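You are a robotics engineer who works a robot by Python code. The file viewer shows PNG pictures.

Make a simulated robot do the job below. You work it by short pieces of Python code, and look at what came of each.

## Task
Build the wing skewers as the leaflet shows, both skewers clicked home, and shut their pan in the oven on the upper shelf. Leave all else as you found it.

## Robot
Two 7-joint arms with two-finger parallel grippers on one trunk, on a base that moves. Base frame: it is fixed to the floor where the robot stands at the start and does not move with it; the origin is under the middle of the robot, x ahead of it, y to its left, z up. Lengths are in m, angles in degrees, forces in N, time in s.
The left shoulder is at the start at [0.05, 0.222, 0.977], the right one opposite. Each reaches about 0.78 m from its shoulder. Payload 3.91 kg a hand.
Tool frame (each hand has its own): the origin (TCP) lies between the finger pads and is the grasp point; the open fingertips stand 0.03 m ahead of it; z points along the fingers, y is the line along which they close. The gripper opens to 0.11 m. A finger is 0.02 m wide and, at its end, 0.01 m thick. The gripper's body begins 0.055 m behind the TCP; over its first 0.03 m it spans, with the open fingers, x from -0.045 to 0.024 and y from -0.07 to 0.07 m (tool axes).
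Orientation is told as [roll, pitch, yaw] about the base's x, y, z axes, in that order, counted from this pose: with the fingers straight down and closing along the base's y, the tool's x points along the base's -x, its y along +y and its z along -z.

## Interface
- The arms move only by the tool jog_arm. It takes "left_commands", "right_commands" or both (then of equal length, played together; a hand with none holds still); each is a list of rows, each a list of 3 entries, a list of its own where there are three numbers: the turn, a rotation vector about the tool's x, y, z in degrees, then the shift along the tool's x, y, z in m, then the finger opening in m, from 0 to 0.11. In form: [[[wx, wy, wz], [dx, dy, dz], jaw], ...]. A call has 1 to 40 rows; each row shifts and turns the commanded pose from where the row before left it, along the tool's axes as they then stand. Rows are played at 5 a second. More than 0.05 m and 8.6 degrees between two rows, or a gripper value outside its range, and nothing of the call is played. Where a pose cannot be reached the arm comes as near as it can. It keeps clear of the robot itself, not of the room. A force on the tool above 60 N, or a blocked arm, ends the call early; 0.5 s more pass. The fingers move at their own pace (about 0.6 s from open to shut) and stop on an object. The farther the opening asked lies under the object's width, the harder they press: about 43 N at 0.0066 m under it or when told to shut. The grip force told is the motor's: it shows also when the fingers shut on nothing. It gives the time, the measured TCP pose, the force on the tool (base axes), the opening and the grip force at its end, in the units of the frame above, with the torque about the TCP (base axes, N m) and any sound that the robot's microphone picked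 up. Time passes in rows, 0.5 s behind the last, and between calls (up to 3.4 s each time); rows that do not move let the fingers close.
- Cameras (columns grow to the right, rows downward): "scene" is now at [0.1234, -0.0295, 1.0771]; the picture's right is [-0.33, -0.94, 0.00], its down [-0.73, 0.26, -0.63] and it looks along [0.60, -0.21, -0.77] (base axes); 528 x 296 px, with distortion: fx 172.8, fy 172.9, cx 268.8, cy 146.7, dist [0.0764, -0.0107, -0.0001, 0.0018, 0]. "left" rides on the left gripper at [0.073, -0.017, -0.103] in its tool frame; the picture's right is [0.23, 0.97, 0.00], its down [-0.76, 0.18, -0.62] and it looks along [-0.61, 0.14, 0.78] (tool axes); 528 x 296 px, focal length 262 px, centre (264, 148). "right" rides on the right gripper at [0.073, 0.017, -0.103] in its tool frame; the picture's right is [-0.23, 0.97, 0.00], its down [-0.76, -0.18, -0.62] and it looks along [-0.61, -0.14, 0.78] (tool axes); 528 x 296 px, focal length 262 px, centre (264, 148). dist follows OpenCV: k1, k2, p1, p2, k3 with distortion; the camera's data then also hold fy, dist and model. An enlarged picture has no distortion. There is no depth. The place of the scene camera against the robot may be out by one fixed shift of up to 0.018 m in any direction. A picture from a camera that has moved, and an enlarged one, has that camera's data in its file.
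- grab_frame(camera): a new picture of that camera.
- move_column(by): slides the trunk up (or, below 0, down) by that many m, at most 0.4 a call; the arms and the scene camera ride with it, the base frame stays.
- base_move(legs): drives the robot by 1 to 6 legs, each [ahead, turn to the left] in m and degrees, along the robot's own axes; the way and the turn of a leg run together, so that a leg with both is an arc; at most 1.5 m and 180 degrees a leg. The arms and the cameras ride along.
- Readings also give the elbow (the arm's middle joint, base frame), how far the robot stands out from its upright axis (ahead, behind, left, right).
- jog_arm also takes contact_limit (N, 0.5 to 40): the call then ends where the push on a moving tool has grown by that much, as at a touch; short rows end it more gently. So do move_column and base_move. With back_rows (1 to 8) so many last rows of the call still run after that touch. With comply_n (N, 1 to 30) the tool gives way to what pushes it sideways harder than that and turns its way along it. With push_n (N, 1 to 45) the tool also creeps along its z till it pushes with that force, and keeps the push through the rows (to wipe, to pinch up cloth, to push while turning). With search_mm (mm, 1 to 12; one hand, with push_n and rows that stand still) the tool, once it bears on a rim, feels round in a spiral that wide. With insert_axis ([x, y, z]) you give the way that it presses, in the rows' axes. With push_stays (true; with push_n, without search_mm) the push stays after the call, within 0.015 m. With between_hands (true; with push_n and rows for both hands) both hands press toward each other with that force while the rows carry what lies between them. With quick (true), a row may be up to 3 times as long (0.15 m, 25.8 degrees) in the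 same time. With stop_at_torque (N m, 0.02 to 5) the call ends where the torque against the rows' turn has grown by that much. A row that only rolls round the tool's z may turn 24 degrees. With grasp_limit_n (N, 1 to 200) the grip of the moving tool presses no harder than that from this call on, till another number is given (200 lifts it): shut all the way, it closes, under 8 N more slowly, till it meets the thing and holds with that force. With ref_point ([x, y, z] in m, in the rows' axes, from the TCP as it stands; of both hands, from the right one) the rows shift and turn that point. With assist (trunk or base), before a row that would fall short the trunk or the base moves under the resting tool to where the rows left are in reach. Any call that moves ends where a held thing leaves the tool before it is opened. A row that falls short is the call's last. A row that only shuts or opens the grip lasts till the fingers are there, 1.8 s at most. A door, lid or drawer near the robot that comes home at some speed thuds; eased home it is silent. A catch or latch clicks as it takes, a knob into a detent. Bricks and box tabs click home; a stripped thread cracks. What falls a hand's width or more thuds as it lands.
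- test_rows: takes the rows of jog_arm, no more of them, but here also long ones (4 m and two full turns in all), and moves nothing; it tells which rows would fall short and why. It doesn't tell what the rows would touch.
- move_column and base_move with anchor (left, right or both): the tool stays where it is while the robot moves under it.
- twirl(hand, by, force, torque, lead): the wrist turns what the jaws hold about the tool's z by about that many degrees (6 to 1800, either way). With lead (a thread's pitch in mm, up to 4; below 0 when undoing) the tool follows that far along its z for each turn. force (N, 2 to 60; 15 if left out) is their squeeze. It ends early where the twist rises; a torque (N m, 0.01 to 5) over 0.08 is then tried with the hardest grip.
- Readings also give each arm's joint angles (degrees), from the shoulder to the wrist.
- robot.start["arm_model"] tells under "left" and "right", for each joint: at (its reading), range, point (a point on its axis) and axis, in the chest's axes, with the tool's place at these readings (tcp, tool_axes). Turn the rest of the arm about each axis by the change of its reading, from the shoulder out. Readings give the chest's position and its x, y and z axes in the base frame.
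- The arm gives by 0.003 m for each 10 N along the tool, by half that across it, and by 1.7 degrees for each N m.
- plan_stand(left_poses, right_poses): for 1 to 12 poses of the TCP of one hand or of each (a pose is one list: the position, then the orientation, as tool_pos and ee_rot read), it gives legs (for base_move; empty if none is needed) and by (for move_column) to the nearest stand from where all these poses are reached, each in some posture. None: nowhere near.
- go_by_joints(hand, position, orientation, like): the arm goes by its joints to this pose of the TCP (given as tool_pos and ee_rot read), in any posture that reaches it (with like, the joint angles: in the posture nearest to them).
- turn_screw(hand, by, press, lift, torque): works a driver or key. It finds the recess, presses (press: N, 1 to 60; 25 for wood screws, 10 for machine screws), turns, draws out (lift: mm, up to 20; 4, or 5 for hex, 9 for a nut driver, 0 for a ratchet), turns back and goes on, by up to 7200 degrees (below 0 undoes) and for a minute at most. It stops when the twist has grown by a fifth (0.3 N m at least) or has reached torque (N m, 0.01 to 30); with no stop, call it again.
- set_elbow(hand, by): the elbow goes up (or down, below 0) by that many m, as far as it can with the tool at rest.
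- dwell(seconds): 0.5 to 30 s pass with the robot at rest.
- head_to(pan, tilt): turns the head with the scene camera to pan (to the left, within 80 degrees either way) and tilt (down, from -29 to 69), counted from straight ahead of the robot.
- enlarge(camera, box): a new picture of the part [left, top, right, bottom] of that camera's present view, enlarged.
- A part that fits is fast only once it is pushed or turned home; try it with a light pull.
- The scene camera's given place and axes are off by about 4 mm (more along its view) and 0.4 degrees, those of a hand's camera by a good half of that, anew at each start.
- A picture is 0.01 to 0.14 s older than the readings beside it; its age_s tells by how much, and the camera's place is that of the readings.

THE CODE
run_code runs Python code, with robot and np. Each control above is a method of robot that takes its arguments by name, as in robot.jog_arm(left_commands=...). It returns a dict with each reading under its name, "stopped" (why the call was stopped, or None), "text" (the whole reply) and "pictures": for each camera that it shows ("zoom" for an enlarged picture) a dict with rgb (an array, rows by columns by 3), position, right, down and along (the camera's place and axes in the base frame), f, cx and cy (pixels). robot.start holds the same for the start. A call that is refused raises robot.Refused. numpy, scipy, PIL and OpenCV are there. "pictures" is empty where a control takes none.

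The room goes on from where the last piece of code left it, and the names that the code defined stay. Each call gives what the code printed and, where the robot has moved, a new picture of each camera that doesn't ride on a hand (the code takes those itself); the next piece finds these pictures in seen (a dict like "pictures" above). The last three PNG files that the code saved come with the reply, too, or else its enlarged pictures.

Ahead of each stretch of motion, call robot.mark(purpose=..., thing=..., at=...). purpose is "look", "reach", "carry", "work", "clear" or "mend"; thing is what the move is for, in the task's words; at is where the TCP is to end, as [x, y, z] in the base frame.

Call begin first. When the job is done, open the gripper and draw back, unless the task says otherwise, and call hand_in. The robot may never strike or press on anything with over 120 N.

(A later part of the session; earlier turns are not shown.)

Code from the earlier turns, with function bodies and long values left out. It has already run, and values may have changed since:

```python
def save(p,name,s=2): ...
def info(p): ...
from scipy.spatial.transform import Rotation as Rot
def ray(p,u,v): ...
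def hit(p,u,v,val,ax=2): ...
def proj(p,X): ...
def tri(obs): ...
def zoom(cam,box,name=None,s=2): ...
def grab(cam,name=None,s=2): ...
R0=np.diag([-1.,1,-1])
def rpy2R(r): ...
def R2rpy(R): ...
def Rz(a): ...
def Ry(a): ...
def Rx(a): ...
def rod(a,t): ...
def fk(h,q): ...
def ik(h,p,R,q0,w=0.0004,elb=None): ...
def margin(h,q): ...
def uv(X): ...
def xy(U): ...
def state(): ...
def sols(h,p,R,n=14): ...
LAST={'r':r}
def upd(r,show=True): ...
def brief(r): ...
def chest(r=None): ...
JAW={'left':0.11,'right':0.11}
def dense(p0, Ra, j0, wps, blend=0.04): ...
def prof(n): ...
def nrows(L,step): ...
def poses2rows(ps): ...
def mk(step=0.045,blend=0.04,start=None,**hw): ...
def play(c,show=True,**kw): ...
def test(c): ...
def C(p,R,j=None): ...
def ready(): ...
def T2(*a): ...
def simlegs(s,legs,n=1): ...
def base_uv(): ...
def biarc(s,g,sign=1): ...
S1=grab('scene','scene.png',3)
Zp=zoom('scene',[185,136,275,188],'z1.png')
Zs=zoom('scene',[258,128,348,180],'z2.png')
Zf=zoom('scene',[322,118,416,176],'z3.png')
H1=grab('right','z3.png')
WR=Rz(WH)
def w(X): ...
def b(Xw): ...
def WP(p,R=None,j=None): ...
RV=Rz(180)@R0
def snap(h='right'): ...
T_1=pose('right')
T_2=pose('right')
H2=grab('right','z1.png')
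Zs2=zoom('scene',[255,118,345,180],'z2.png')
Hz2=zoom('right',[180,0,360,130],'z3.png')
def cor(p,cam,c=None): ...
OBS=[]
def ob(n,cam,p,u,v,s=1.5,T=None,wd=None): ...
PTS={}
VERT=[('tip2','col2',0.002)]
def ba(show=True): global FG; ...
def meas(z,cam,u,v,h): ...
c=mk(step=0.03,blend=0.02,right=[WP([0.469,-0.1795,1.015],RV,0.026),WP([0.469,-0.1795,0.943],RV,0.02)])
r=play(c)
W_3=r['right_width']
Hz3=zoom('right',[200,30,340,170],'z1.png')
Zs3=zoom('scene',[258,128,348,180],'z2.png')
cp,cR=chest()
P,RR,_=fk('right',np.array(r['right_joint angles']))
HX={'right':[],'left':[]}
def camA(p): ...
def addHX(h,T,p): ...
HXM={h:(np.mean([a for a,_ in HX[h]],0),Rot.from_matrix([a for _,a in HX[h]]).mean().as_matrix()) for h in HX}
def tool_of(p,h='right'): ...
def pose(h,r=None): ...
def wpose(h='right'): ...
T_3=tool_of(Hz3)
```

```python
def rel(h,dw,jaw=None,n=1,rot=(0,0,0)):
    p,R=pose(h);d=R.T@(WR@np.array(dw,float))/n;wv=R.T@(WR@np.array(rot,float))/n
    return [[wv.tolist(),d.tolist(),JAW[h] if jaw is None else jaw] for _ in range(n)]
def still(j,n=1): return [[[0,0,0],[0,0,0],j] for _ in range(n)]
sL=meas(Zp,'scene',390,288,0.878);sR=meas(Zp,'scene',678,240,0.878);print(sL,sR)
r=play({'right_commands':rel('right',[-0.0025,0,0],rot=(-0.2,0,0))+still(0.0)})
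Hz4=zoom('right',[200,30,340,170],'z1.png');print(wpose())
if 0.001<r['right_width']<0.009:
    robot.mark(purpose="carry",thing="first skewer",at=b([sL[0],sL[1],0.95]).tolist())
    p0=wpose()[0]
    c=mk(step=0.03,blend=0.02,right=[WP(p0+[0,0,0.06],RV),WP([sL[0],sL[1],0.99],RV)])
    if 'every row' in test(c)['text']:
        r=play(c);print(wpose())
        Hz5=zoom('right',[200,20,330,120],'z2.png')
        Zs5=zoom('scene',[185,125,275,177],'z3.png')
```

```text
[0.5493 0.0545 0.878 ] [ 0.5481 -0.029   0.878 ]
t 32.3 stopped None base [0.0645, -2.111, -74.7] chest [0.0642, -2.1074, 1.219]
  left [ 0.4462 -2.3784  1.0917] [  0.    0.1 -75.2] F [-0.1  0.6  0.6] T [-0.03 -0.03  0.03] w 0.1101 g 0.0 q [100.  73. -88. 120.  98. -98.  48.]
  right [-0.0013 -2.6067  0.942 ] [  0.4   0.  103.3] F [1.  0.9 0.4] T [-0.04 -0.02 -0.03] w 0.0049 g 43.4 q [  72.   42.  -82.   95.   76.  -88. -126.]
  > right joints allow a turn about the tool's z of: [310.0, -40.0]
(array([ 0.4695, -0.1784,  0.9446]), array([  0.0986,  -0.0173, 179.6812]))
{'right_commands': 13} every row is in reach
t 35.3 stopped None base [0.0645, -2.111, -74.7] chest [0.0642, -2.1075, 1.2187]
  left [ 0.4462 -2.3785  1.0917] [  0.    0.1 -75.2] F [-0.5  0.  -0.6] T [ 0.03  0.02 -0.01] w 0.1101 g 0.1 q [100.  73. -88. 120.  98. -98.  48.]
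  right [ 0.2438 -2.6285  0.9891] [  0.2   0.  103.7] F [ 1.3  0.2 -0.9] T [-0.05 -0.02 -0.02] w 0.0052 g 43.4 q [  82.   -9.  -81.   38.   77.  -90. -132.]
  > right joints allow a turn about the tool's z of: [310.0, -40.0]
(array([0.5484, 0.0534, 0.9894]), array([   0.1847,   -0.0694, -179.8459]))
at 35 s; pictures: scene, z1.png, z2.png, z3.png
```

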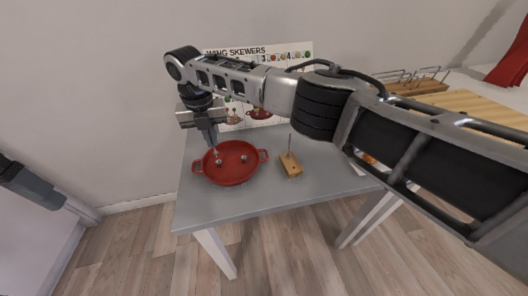

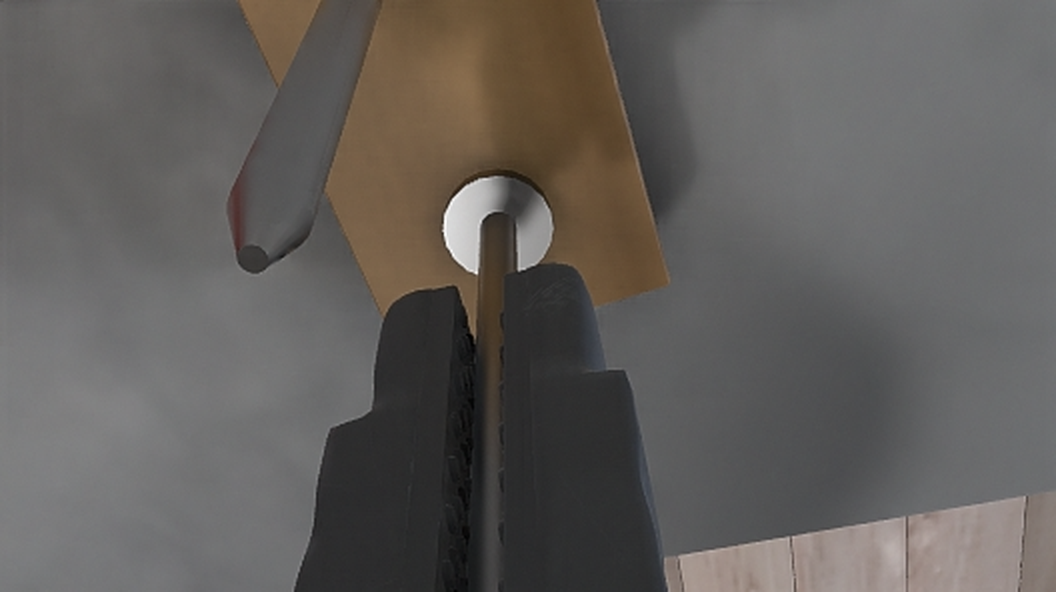

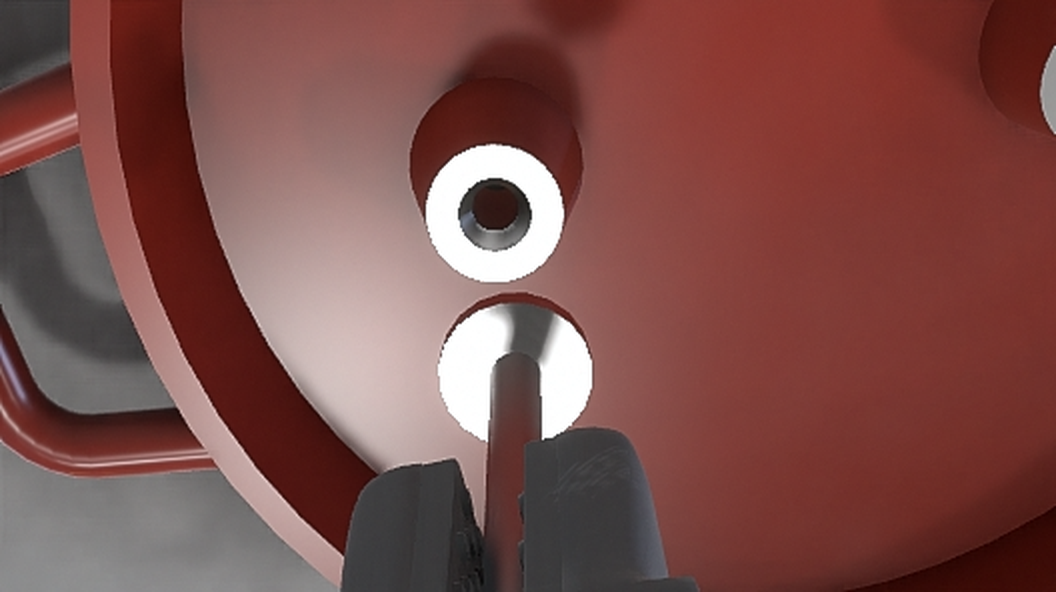

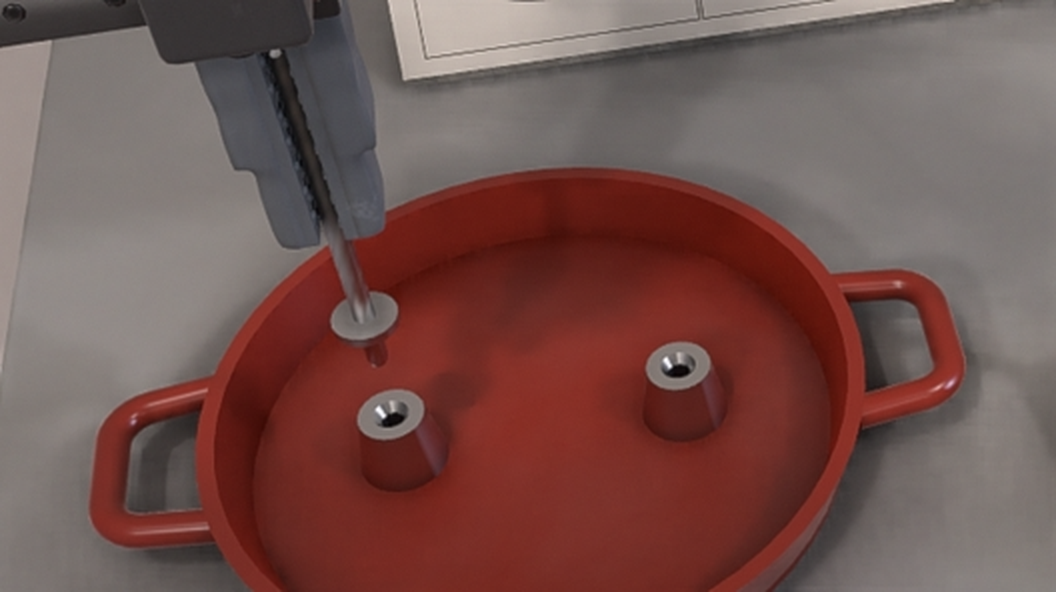

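```python
T_4=tool_of(Hz4);T_5=tool_of(Hz5)
ob('tip1','right',Hz4,253,258.5,2);ob('bNR','right',Hz4,669,282)
ob('sL','right',Hz5,495,213.5);ob('sL','scene',Zs5,391,414);ob('sL','scene',Zp,390,288.5)
ob('hc1','right',Hz5,516,374,1.5,T_5);ob('hc1','scene',Zs5,364,317,1.5,T_5)
ba()
def intool(X,T): return T[1].T@(b(X)-T[0])
colw=w(T_5[0]+T_5[1]@PTS['hc1']);print('collar',colw)
print('tip',meas(Zs5,'scene',275,53,colw[2]+0.1045))
for L in (0.015,0.018,0.02,0.022): print('pin',L,meas(Zs5,'scene',378,364,colw[2]-L))
print('sR',meas(Zs5,'scene',678,365.5,PTS['sL'][2]))
```

```text
res F-+ scene [5.1 1.5]
  res bNR right [-2.6  4.4]
  res tip1 right [-6.4 10. ]
  res tip1 scene [-3.   0.2]
  res F++ scene [-0.8 -4.5]
  res tip1 right [ 7.9 -9.7]
  res bNR right [ 2.6 -4.3]
cost 74.19537704196884 {'scene': array([-0.0045, -0.0016,  0.0205,  0.0027, -0.0022,  0.0005]), 'right': array([ 0.002 , -0.0008, -0.0055,  0.0054, -0.0047, -0.0011]), 'left': array([ 0.,  0., -0., -0., -0., -0.])} [0.0095 0.0009 0.0303]
bNL [ 0.4466 -0.1563  0.8734] [0.0004 0.0004 0.0014]
bNR [ 0.4513 -0.2057  0.8732] [0.0003 0.0003 0.0013]
col1 [ 0.517  -0.1746  0.877 ] [0.001  0.0006 0.0018]
col2 [ 0.4703 -0.1793  0.8755] [0.0003 0.0003 0.0013]
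hc1 [-0.0005 -0.0001  0.0696] [0.0004 0.0003 0.0015]
sL [0.5522 0.0554 0.8743] [0.0004 0.0003 0.0015]
tFL [0.3717 0.1792 0.8513] [0.0015 0.0023 0.0031]
tip1 [ 0.5172 -0.1741  0.9806] [0.0003 0.0003 0.0013]
tip2 [ 0.4692 -0.1793  0.981 ] [0.0003 0.0002 0.0013]
collar [0.5478 0.0532 0.9198]
tip [0.5328 0.0519 1.0243]
pin 0.015 [0.5438 0.0528 0.9048]
pin 0.018 [0.5466 0.0534 0.9018]
pin 0.02 [0.5486 0.0537 0.8998]
pin 0.022 [0.5505 0.0541 0.8978]
sR [ 0.5513 -0.0288  0.8743]
at 35 s; pictures: none, as the robot has not moved
```

```python
def pose(h,r=None):
    if r is not None: return np.array(r[h+'_tool_pos'],float),rpy2R(r[h+'_ee_rot'])
    a=tool_of(grab(h),h);c=pose(h,LAST['r'])
    return (a[0]+c[0])/2,Rot.from_matrix([a[1],c[1]]).mean().as_matrix()
robot.mark(purpose="carry",thing="first skewer",at=b([0.5525,0.0555,0.967]).tolist())
r=play({'right_commands':rel('right',[0.004,0.002,-0.022],n=3)});print(wpose())
Hz6=zoom('right',[220,45,308,95],'z2.png')
Zs6=zoom('scene',[195,145,245,175],'z3.png')
```

```text
t 36.4 stopped None base [0.0645, -2.111, -74.7] chest [0.0641, -2.1074, 1.2187]
  left [ 0.4461 -2.3784  1.0917] [  0.    0.1 -75.2] F [-0.3 -0.1 -1. ] T [ 0.02 -0.02  0.02] w 0.1101 g 0.0 q [100.  73. -88. 120.  98. -98.  48.]
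  right [ 0.2473 -2.6313  0.9671] [  0.2   0.  103.7] F [ 0.6  0.3 -1.3] T [-0.02 -0.02 -0.02] w 0.0052 g 43.4 q [  80.  -12.  -81.   33.   76.  -88. -135.]
  > right joints allow a turn about the tool's z of: [310.0, -30.0]
(array([0.5523, 0.056 , 0.9673]), array([   0.2208,   -0.0187, -179.8544]))
at 36 s; pictures: scene, z2.png, z3.png
```

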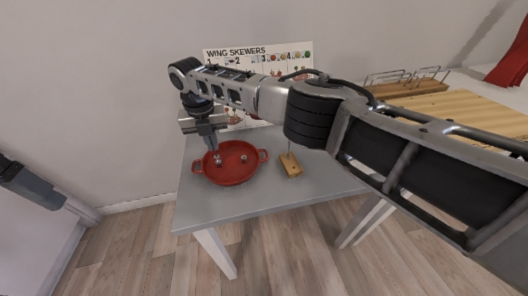

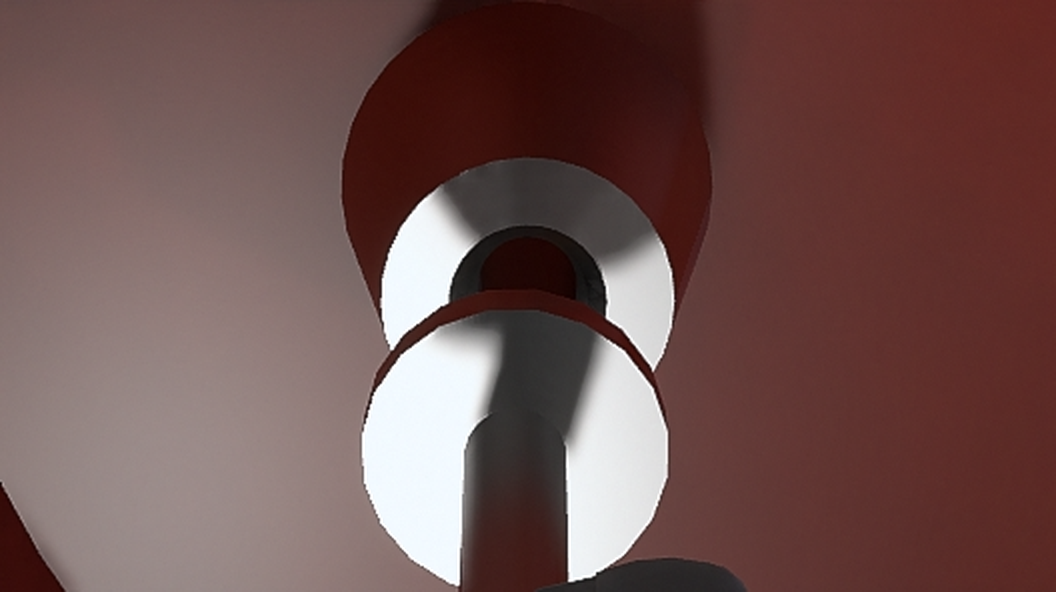

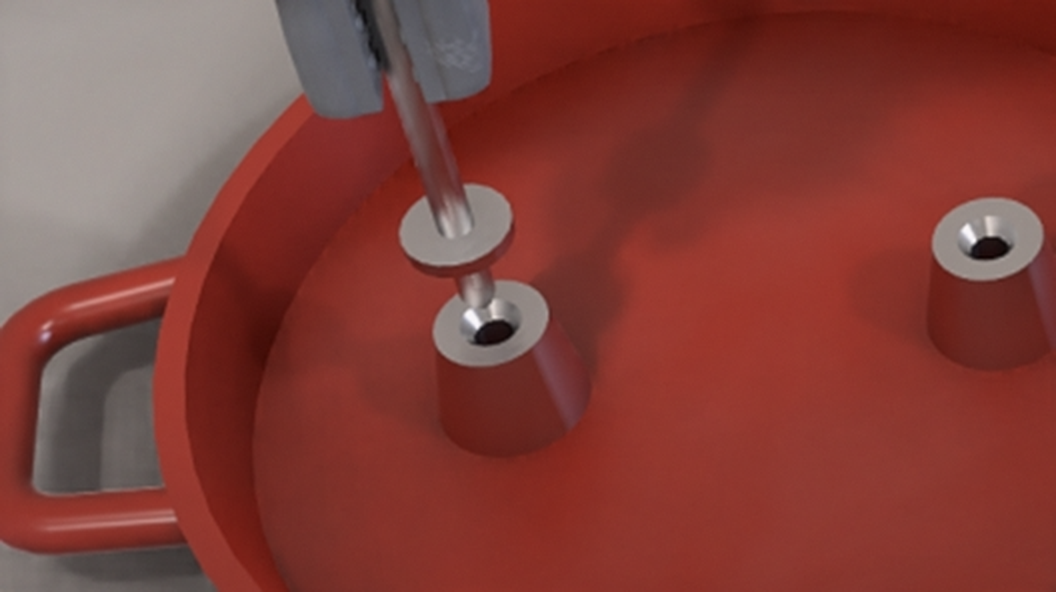

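```python
def st(zs,a,zh,c,h='right'):
    X,e=tri([(cor(zs,'scene'),a[0]/2,a[1]/2),(cor(zh,h),c[0]/2,c[1]/2)]);return w(X),e
so,e1=st(Zs6,(491,322.5),Hz6,(527.5,302));co,e2=st(Zs6,(456.5,224.5),Hz6,(515,453));print(so,co,e1,e2,so-co)
d=so-co
if np.abs(d[:2]).max()<0.002:
    robot.mark(purpose="work",thing="first skewer",at=b([0.5525,0.0555,0.946]).tolist())
    r=play({'right_commands':rel('right',[d[0],d[1],-0.003])+rel('right',[0,0,-0.019],n=6)},contact_limit=5);print(wpose())
    Zs7=zoom('scene',[195,145,245,175],'z3.png')
```

```text
[0.5519 0.0549 0.8748] [0.5524 0.0555 0.8991] [0.0004, 0.0004] [0.0003, 0.0003] [-0.0005 -0.0006 -0.0243]
t 38.7 stopped stopped in row 7 (right hand): the force on the tool changed by as much as was asked; the commanded pose now lies on the row's line, as far along as the tool got base [0.0645, -2.111, -74.7] chest [0.0641, -2.1074, 1.2187]
  left [ 0.4462 -2.3783  1.0917] [  0.    0.1 -75.2] F [ 0.4 -0.1 -0.2] T [-0.01  0.   -0.05] w 0.1101 g 0.1 q [100.  73. -88. 120.  98. -98.  48.]
  right [ 0.2465 -2.6334  0.9465] [  0.1   0.  103.7] F [0.2 0.2 0.1] T [ 0.   -0.05  0.02] w 0.0052 g 42.8 q [  78.  -12.  -82.   31.   75.  -86. -136.]
  > right joints allow a turn about the tool's z of: [310.0, -30.0]
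  > heard: snap
  > stopped in row 7 (right hand): the force on the tool changed by as much as was asked; the commanded pose now lies on the row's line, as far along as the tool got
(array([0.5531, 0.0552, 0.9469]), array([   0.1054,    0.0212, -179.7887]))
at 39 s; pictures: scene, z3.png
```

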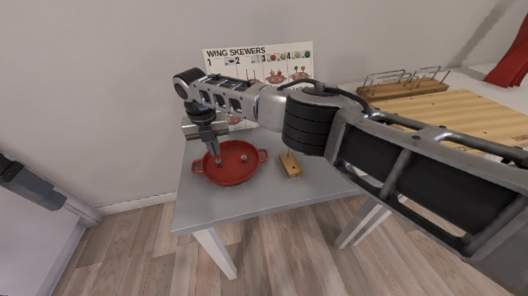

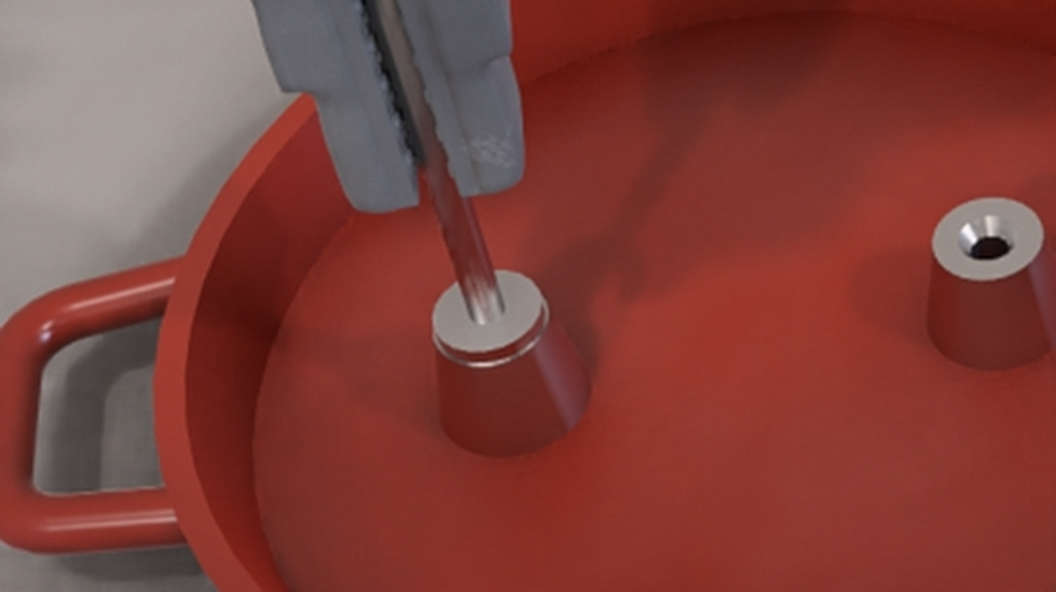

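```python
r=play({'right_commands':rel('right',[0,0,0.003])+still(0.0,3)});print(wpose())
Zs8=zoom('scene',[195,145,245,175],'z3.png')
```

```text
t 39.5 stopped None base [0.0645, -2.111, -74.7] chest [0.0641, -2.1084, 1.2185]
  left [ 0.4469 -2.379   1.0917] [  0.    0.2 -75.2] F [-0.6 -0.2 -0.3] T [ 0.02 -0.03  0.  ] w 0.1101 g 0.1 q [100.  73. -88. 120.  98. -98.  48.]
  right [ 0.2465 -2.633   0.9465] [  0.1   0.  103.7] F [ 0.2 -1.6 -9.1] T [-0.04 -0.07  0.03] w 0.0052 g 42.8 q [  78.  -12.  -82.   32.   75.  -86. -135.]
  > left_mean force: [0.05, 0.14, 0.2]
  > right_mean force: [0.26, -1.33, -6.35]
  > right joints allow a turn about the tool's z of: [310.0, -30.0]
(array([0.5526, 0.0553, 0.947 ]), array([   0.108 ,    0.0341, -179.7792]))
at 40 s; pictures: scene, z3.png
```

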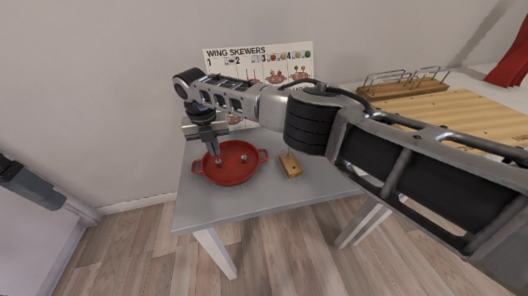

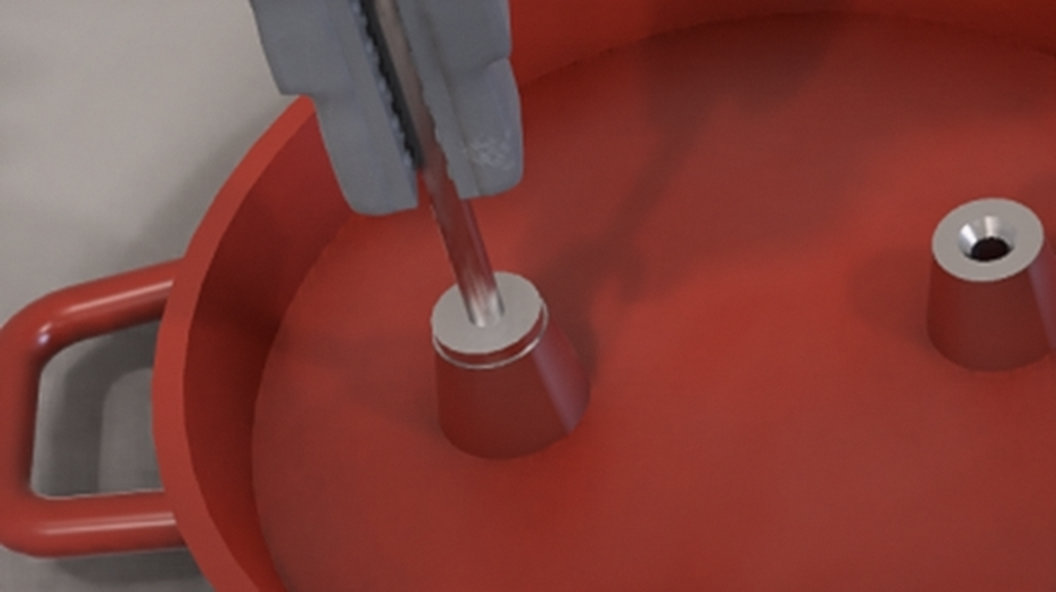

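```python
SK_L=np.array([0.5528,0.0552])
robot.mark(purpose="clear",thing="first skewer",at=b([0.5526,0.0553,1.03]).tolist())
play({'right_commands':rel('right',[0,0,-0.0025])+still(0.024)},False)
robot.mark(purpose="reach",thing="second skewer",at=b([0.517,-0.1745,0.944]).tolist())
p0=wpose()[0]
c=mk(step=0.035,blend=0.02,right=[WP([p0[0],p0[1],1.04],RV),WP([0.517,-0.1745,1.04],RV),WP([0.517,-0.1745,0.944],RV,0.02)])
if 'every row' in test(c)['text']:
    r=play(c);print(wpose())
    Hz9=zoom('right',[200,30,340,170],'z1.png')
    Zs9=zoom('scene',[258,128,348,180],'z2.png')
```

```text
{'right_commands': 14} every row is in reach
t 43.7 stopped None base [0.0645, -2.111, -74.7] chest [0.0644, -2.1073, 1.2188]
  left [ 0.448  -2.3793  1.0913] [  0.    0.1 -75.2] F [-0.2  0.5 -0.7] T [ 0.03  0.   -0.03] w 0.1101 g 0.1 q [100.  73. -88. 120.  98. -98.  48.]
  right [ 0.0149 -2.6504  0.9452] [  0.    0.1 103.6] F [ 0.1  0.  -0.5] T [0.02 0.   0.01] w 0.0211 g 0.0 q [  72.   35.  -78.   81.   75.  -89. -134.]
  > right joints allow a turn about the tool's z of: [320.0, -40.0]
(array([ 0.5164, -0.1737,  0.9448]), array([   0.0136,    0.1042, -179.8474]))
at 44 s; pictures: scene, z1.png, z2.png
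```

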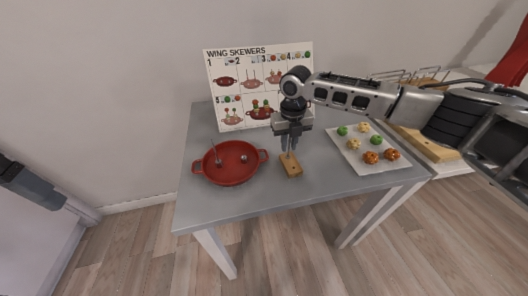

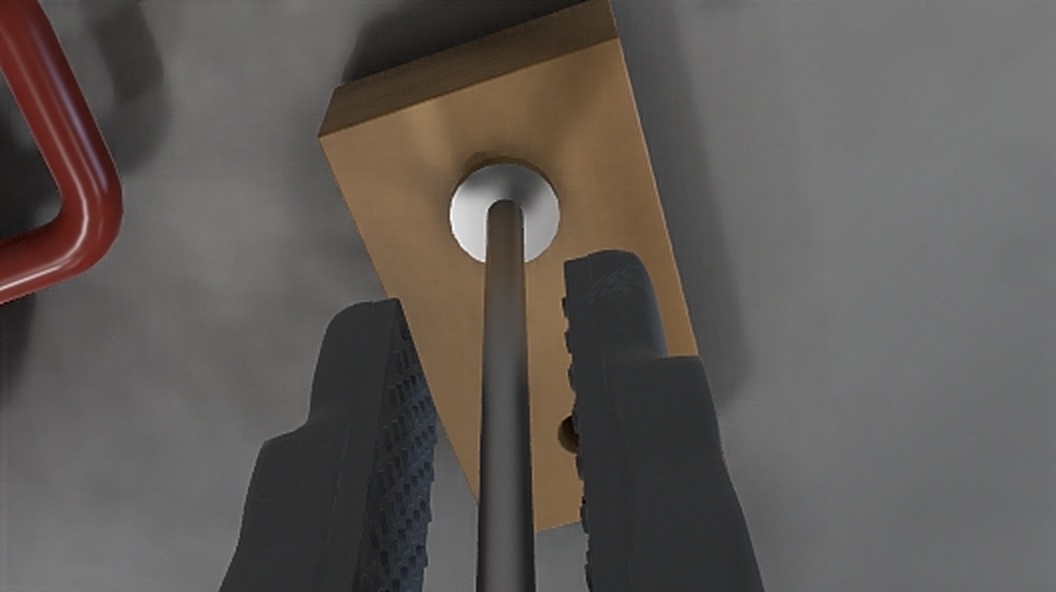

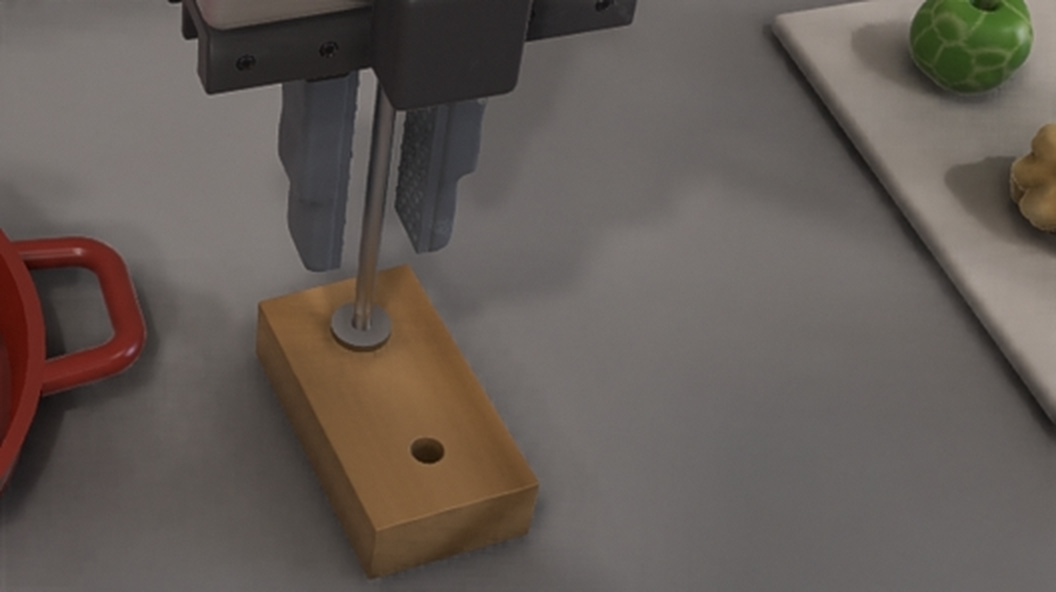

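```python
r=play({'right_commands':rel('right',[0.0014,-0.0006,0])+still(0.0)})
if 0.001<r['right_width']<0.009:
    robot.mark(purpose="carry",thing="second skewer",at=b([0.5515,-0.029,0.968]).tolist())
    p0=wpose()[0]
    c=mk(step=0.03,blend=0.018,right=[WP(p0+[0,0,0.05],RV),WP([0.5515,-0.029,0.995],RV),WP([0.5515,-0.029,0.969],RV)])
    r=play(c);print(wpose())
    Hz10=zoom('right',[220,45,308,95],'z2.png')
    Zs10=zoom('scene',[215,140,265,170],'z3.png')
```

```text
t 44.4 stopped None base [0.0645, -2.111, -74.7] chest [0.0644, -2.1073, 1.2188]
  left [ 0.448  -2.3793  1.0913] [  0.    0.1 -75.2] F [ 0.6 -0.3  0.4] T [-0.01 -0.03  0.  ] w 0.1101 g 0.1 q [100.  73. -88. 120.  98. -98.  48.]
  right [ 0.0155 -2.6516  0.9449] [  0.    0.1 103.6] F [ 0.7  0.  -0.8] T [0.01 0.01 0.01] w 0.0047 g 42.7 q [  72.   34.  -78.   81.   75.  -89. -134.]
  > right joints allow a turn about the tool's z of: [320.0, -40.0]
t 46.9 stopped None base [0.0645, -2.111, -74.7] chest [0.0643, -2.1073, 1.2182]
  left [ 0.4479 -2.3793  1.0914] [  0.    0.1 -75.2] F [-0.2 -0.9  0. ] T [ 0.   -0.01  0.  ] w 0.1101 g 0.0 q [100.  73. -88. 120.  98. -98.  48.]
  right [ 0.1643 -2.6527  0.9675] [  0.    0.2 103.6] F [-0.3  1.1  0.9] T [ 0.01 -0.05  0.02] w 0.0047 g 42.7 q [  78.    7.  -79.   56.   75.  -91. -132.]
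  > right joints allow a turn about the tool's z of: [310.0, -40.0]
(array([ 0.553 , -0.0292,  0.9685]), array([  -0.0096,    0.1691, -179.8982]))
at 47 s; pictures: scene, z2.png, z3.png
```

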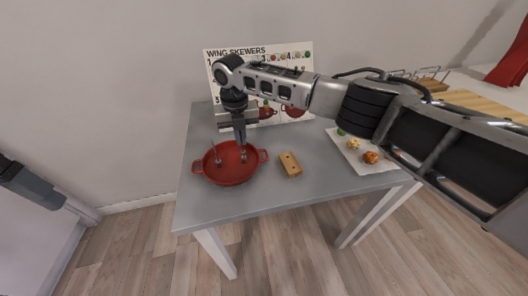

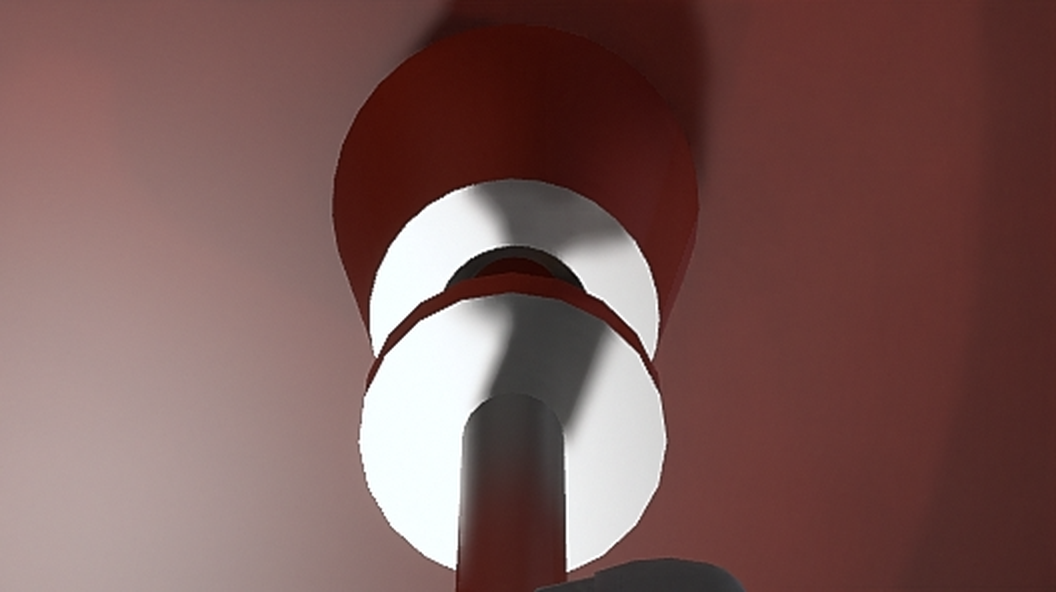

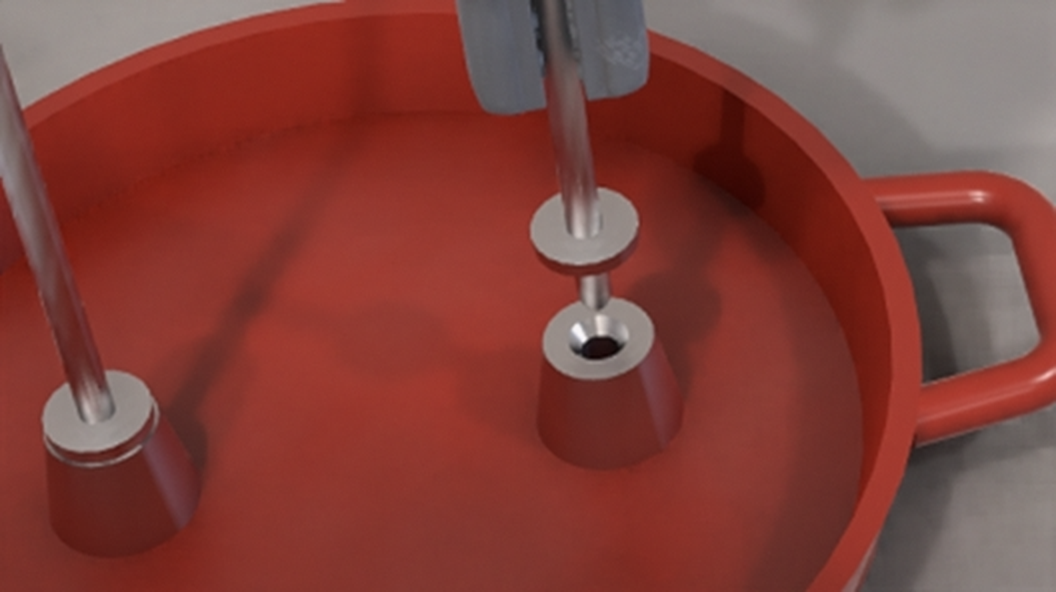

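```python
so,e1=st(Zs10,(598.5,338),Hz10,(515,322));co,e2=st(Zs10,(584.5,225),Hz10,(513,437));print(so,co,e1,e2,so-co)
d=so-co
if np.abs(d[:2]).max()<0.004:
    robot.mark(purpose="work",thing="second skewer",at=b([0.551,-0.029,0.946]).tolist())
    r=play({'right_commands':rel('right',[d[0],d[1],-0.002])+rel('right',[0,0,d[2]+0.003],n=7)},contact_limit=7);print(wpose())
    Zs11=zoom('scene',[215,140,265,170],'z3.png')
```

```text
[ 0.5505 -0.0286  0.875 ] [ 0.5533 -0.0293  0.9001] [0.0001, 0.0001] [0.0, 0.0] [-0.0028  0.0007 -0.0251]
t 49.3 stopped stopped in row 8 (right hand): the force on the tool changed by as much as was asked; the commanded pose now lies on the row's line, as far along as the tool got base [0.0645, -2.111, -74.7] chest [0.0644, -2.1073, 1.2181]
  left [ 0.448  -2.3791  1.0913] [  0.    0.1 -75.2] F [ 0.2 -0.7 -1.2] T [ 0.03 -0.04 -0.02] w 0.1101 g 0.0 q [100.  73. -88. 120.  98. -98.  48.]
  right [ 0.1632 -2.6491  0.9483] [  0.    0.2 103.6] F [0.6 0.8 0.7] T [-0.01  0.    0.01] w 0.0047 g 42.6 q [  76.    7.  -80.   56.   73.  -89. -132.]
  > right joints allow a turn about the tool's z of: [330.0, -40.0]
  > heard: snap
  > stopped in row 8 (right hand): the force on the tool changed by as much as was asked; the commanded pose now lies on the row's line, as far along as the tool got
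(array([ 0.55  , -0.0295,  0.9484]), array([   0.0055,    0.1593, -179.8529]))
at 49 s; pictures: scene, z3.png
```

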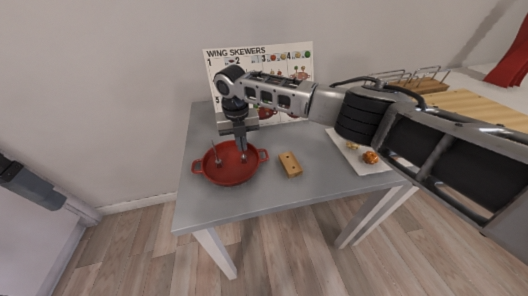

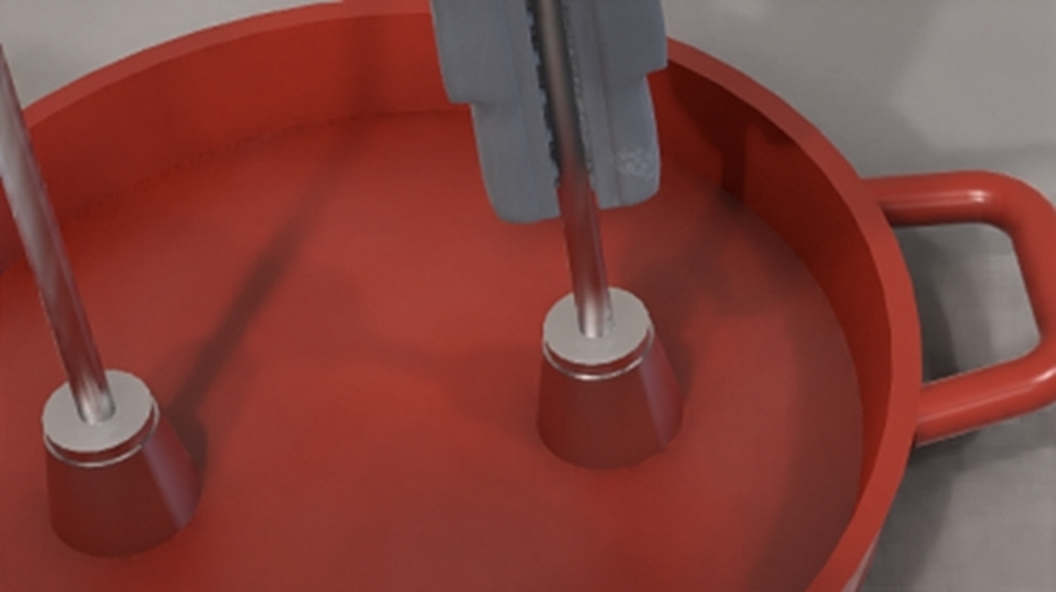

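```python
r=play({'right_commands':rel('right',[0,0,0.002])+still(0.0,3)});print(wpose())
Zs12=zoom('scene',[215,140,265,170],'z3.png')
SK_R=np.array([0.5505,-0.0290])
PC={}
for n,z,u,v in [('o1',Zf,569,372),('o2',Zf,773,338),('p1',Zf,402,231),('p2',Zf,502,67),('g2',Zf,627,192),('g1',Zs2,942,96)]:
    PC[n]=meas(z,'scene',u,v,0.886);print(n,PC[n])
for u,v in [(437,583),(946,474),(98,113)]: print(meas(Zf,'scene',u,v,0.855))
print(meas(H2,'right',917,73,0.855))
print('board',meas(S1,'scene',1310*2/3,470*2/3,0.875),meas(S1,'scene',1115*2/3,312*2/3,0.875))
for n,wd in [('o1',157),('o2',168),('p1',147),('p2',135),('g2',129)]:
    X=b(PC[n]-[0,0,0.015]);q=cor(Zf,'scene');dv=X-q['position'];dep=dv@q['along'];print(n,wd/2/Zf['f']*dep*dep/np.hypot(dep,dv@q['right']))
```

```text
t 50.1 stopped None base [0.0645, -2.111, -74.7] chest [0.0645, -2.1078, 1.2181]
  left [ 0.4481 -2.3797  1.0913] [  0.    0.2 -75.2] F [-0.3 -0.6 -0.3] T [0.01 0.01 0.  ] w 0.1101 g 0.0 q [100.  73. -88. 120.  98. -98.  48.]
  right [ 0.1632 -2.6496  0.9483] [  0.    0.2 103.6] F [-0.9  1.7 -5.8] T [-0.06 -0.07  0.04] w 0.0047 g 43.2 q [  76.    7.  -80.   56.   73.  -89. -132.]
  > left_mean force: [0.12, 0.34, 0.2]
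  > right_mean force: [0.11, 1.75, -4.27]
  > right joints allow a turn about the tool's z of: [330.0, -40.0]
(array([ 0.5504, -0.0292,  0.9485]), array([   0.0201,    0.1496, -179.8409]))
o1 [ 0.4522 -0.4408  0.886 ]
o2 [ 0.4496 -0.5163  0.886 ]
p1 [ 0.5255 -0.4266  0.886 ]
p2 [ 0.6002 -0.5184  0.886 ]
g2 [ 0.5247 -0.5174  0.886 ]
g1 [ 0.6007 -0.428   0.886 ]
[ 0.4053 -0.3737  0.855 ]
[ 0.4046 -0.5632  0.855 ]
[ 0.6451 -0.3763  0.855 ]
[ 0.4058 -0.3764  0.855 ]
board [ 0.4064 -0.6379  0.875 ] [ 0.7386 -0.6504  0.875 ]
o1 0.04530283285024978
o2 0.046918695290071186
p1 0.047627627761775815
p2 0.047227478338273045
g2 0.04057734119095834
at 50 s; pictures: scene, z3.png
```

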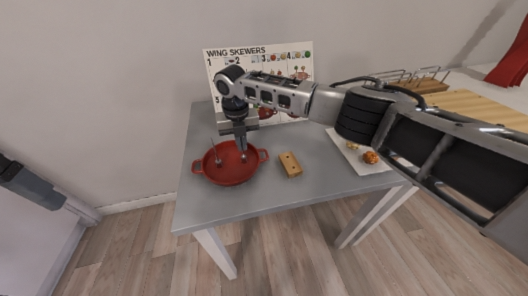

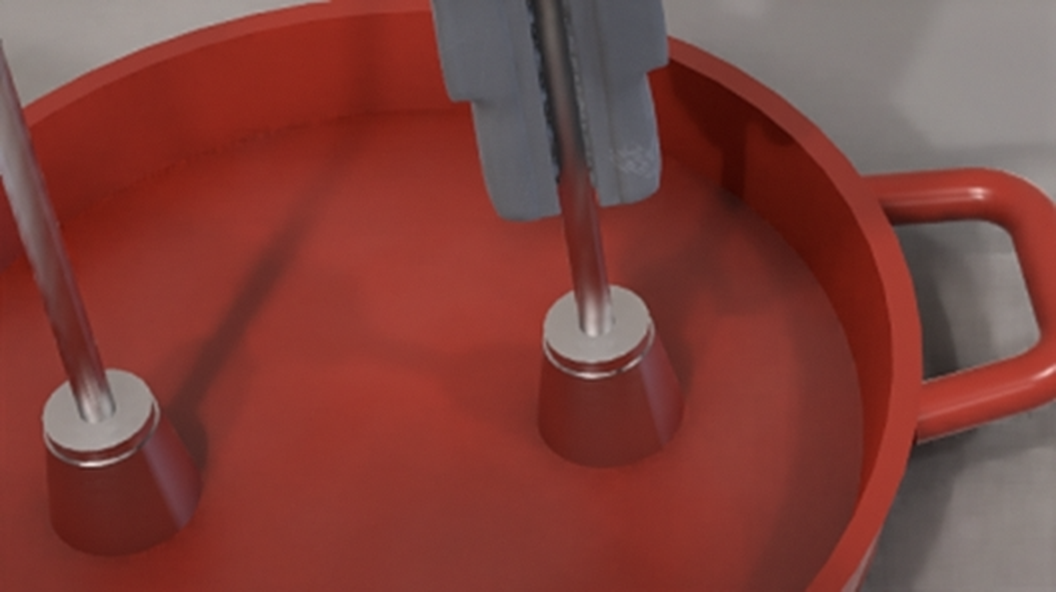

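```python
RT=Rz(180)@Ry(30)@R0
GP=np.array([0,0,0.02])
def tcp_for(pt): return np.array(pt,float)-RT@GP
ZG=0.8735
robot.mark(purpose="clear",thing="second skewer",at=b([0.55,-0.029,1.03]).tolist())
play({'right_commands':rel('right',[0,0,-0.002])+still(0.024)},False)
p0=wpose()[0];g=tcp_for([*PC['p1'][:2],ZG])
robot.mark(purpose="reach",thing="pale piece",at=b(g).tolist())
c=mk(step=0.04,blend=0.02,right=[WP([p0[0],p0[1],1.04],RV),WP(g+[0,0.03,0.09],RT,0.064),WP(g+[0,0,0.045],RT)])
if 'every row' in test(c)['text']:
    r=play(c);print(wpose())
    Hp=zoom('right',[170,30,350,170],'z1.png')
    Zsp=zoom('scene',[185,118,275,180],'z2.png')
    print(proj(cor(Hp,'right'),b(PC['p1']))*2)
```

```text
{'right_commands': 15} every row is in reach
t 54.3 stopped None base [0.0634, -2.1106, -75.2] chest [0.0644, -2.1073, 1.2185]
  left [ 0.448  -2.3792  1.0913] [  0.    0.1 -75.2] F [-0.9  0.4 -0.5] T [0.02 0.   0.02] w 0.1101 g 0.1 q [100.  73. -88. 120.  98. -98.  48.]
  right [-0.23   -2.711   0.9362] [ -0.5  29.6 103.7] F [ 0.  -0.1 -0.8] T [-0.03 -0.02 -0.02] w 0.0638 g 0.0 q [  58.   73.  -72.   91.   69.  -49. -156.]
  > right joints allow a turn about the tool's z of: [330.0, -10.0]
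(array([ 0.5173, -0.426 ,  0.9353]), array([  -0.4392,   29.5554, -179.8142]))
[[569.6163 372.3385]]
at 54 s; pictures: scene, z1.png, z2.png
```

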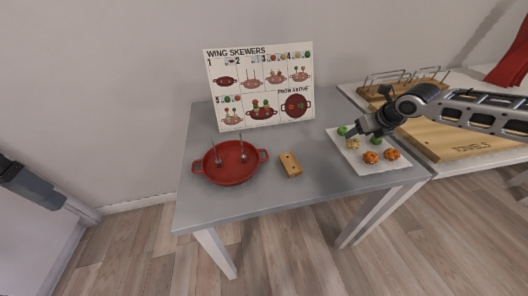

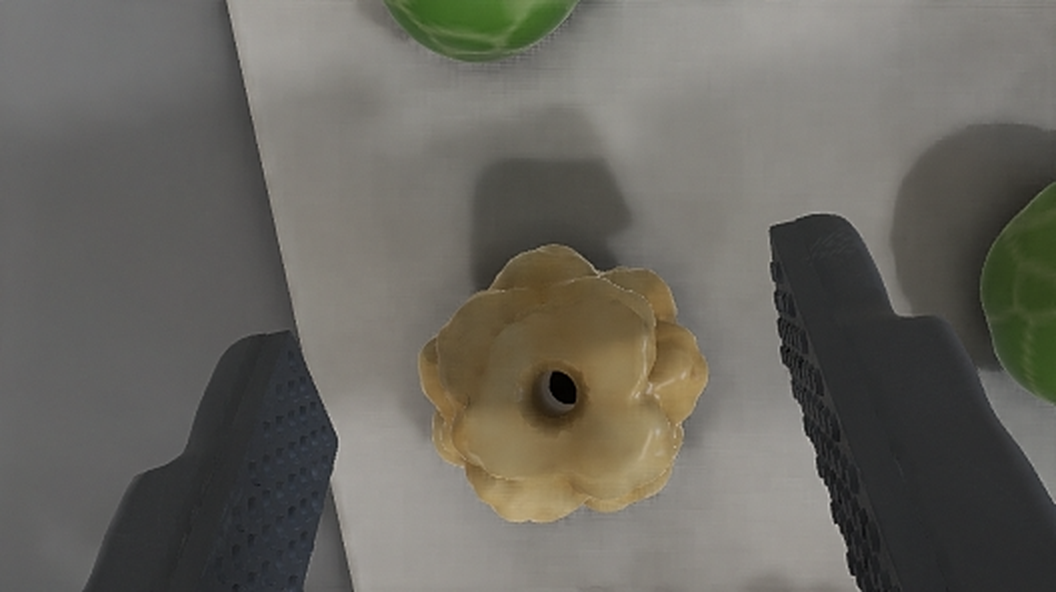

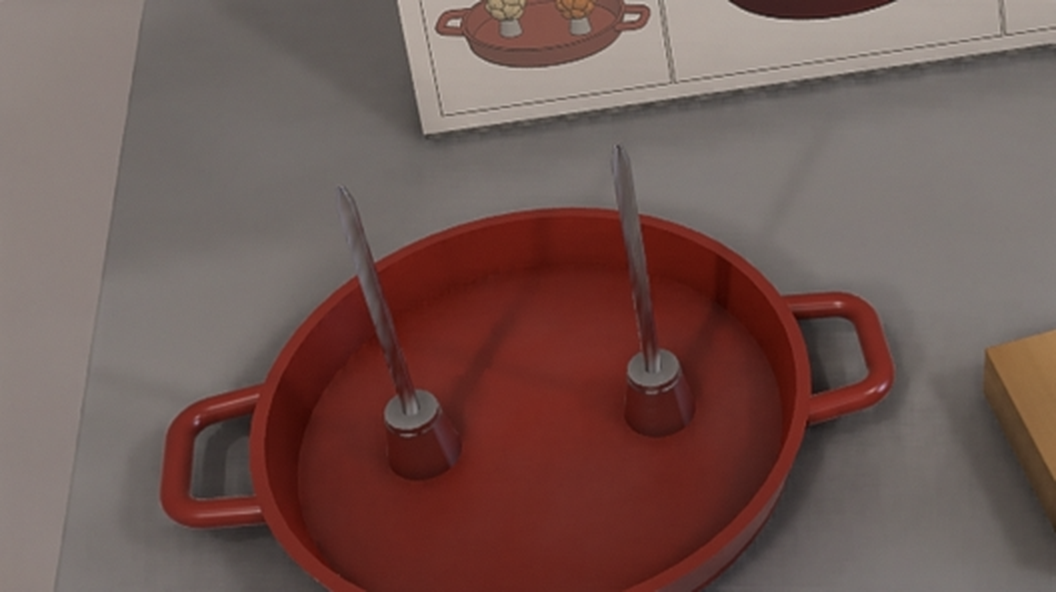

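```python
X,e=st(Zf,(402,231),Hp,(555,393));print(X,e)
print('tips',meas(Zsp,'scene',342,187,0.983),meas(Zsp,'scene',617,146,0.983))
print('collars',meas(Zsp,'scene',411.5,409.5,0.878),meas(Zsp,'scene',652.5,368,0.878))
Hpf=grab('right','z1.png')
for n in PC: print(n,proj(cor(Hpf,'right'),b(PC[n]))*2)
e1=meas(Hp,'right',290,290,0.855);print(e1)
```

```text
[ 0.5228 -0.424   0.8889] [0.0001, 0.0001]
tips [0.5489 0.0543 0.983 ] [ 0.5483 -0.0283  0.983 ]
collars [0.5514 0.0551 0.878 ] [ 0.5509 -0.0286  0.878 ]
o1 [[617.1385 431.6901]]
o2 [[843.637  409.3746]]
p1 [[539.6435 236.0891]]
p2 [[796.1307 -72.3461]]
g2 [[821.476  184.6586]]
g1 [[499.7542   3.8283]]
[ 0.5501 -0.373   0.855 ]
at 54 s; pictures: z1.png
```

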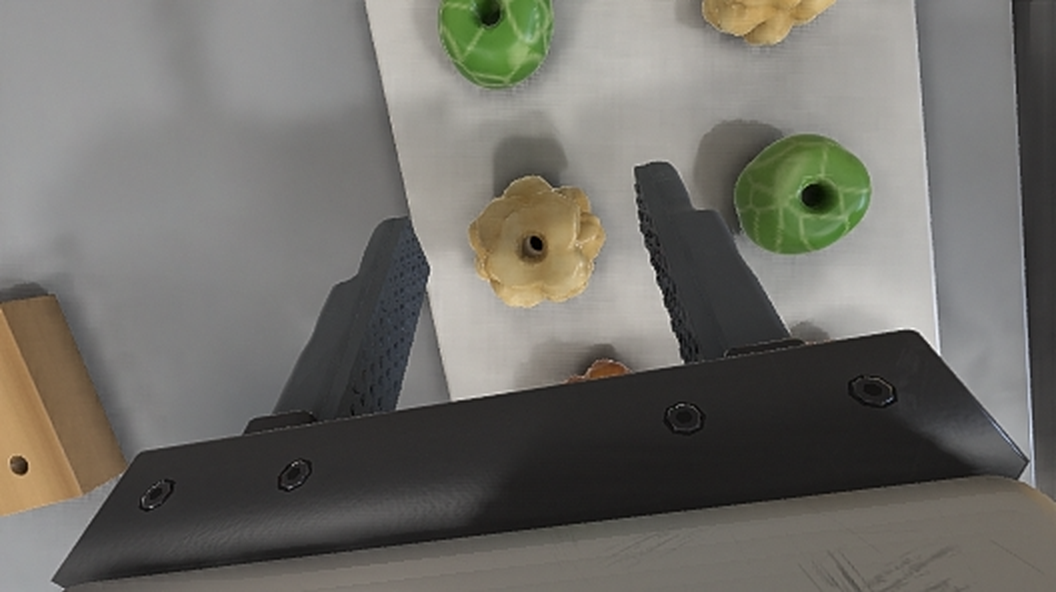

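```python
PC['p1']=X
PC['g2'],e=st(Zf,(627,192),Hpf,(818,195));print(PC['g2'],e)
PC['g1'],e=st(Zs2,(942,96),Hpf,(489,8));print(PC['g1'],e)
for n,z,u,v in [('o1',Zf,569,372),('o2',Zf,773,338),('p2',Zf,502,67)]: PC[n]=meas(z,'scene',u,v,0.889)
ZG=0.874
def grip(n,Rg=None):
    Rg=RT if Rg is None else Rg
    g=np.array([*PC[n][:2],ZG])-Rg@GP
    play(mk(step=0.02,right=[WP(g,Rg,0.06)]),False);print(wpose(),g)
    r=play({'right_commands':still(0.0)},grasp_limit_n=9);return r
r=grip('p1');Tg=wpose();print(Tg)
Hg=zoom('right',[170,60,350,200],'z1.png')
Zg=zoom('scene',[330,125,390,165],'z2.png')
```

```text
[ 0.5221 -0.5146  0.8888] [0.0004, 0.0004]
[ 0.5984 -0.4251  0.8889] [0.0007, 0.0007]
(array([ 0.5126, -0.4261,  0.8895]), array([   0.5865,   30.247 , -179.7887])) [ 0.5128 -0.424   0.8913]
t 56.9 stopped None base [0.0634, -2.1106, -75.2] chest [0.0644, -2.1074, 1.2187]
  left [ 0.448  -2.3793  1.0913] [  0.    0.1 -75.2] F [ 0.4  0.7 -0.6] T [-0.01 -0.01 -0.01] w 0.1101 g 0.0 q [100.  73. -88. 120.  98. -98.  48.]
  right [-0.2313 -2.7061  0.8893] [  0.5  30.2 103.8] F [0.7 0.7 0.1] T [ 0.02  0.   -0.04] w 0.0471 g 7.9 q [  55.   71.  -77.   89.   64.  -42. -152.]
  > left_mean force: [0.05, 0.12, 0.1]
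  > right_mean force: [-0.07, 0.01, -0.03]
  > right joints allow a turn about the tool's z of: [360.0, -20.0]
(array([ 0.5125, -0.4262,  0.8899]), array([   0.5389,   30.1668, -179.7382]))
at 57 s; pictures: scene, z1.png, z2.png
```

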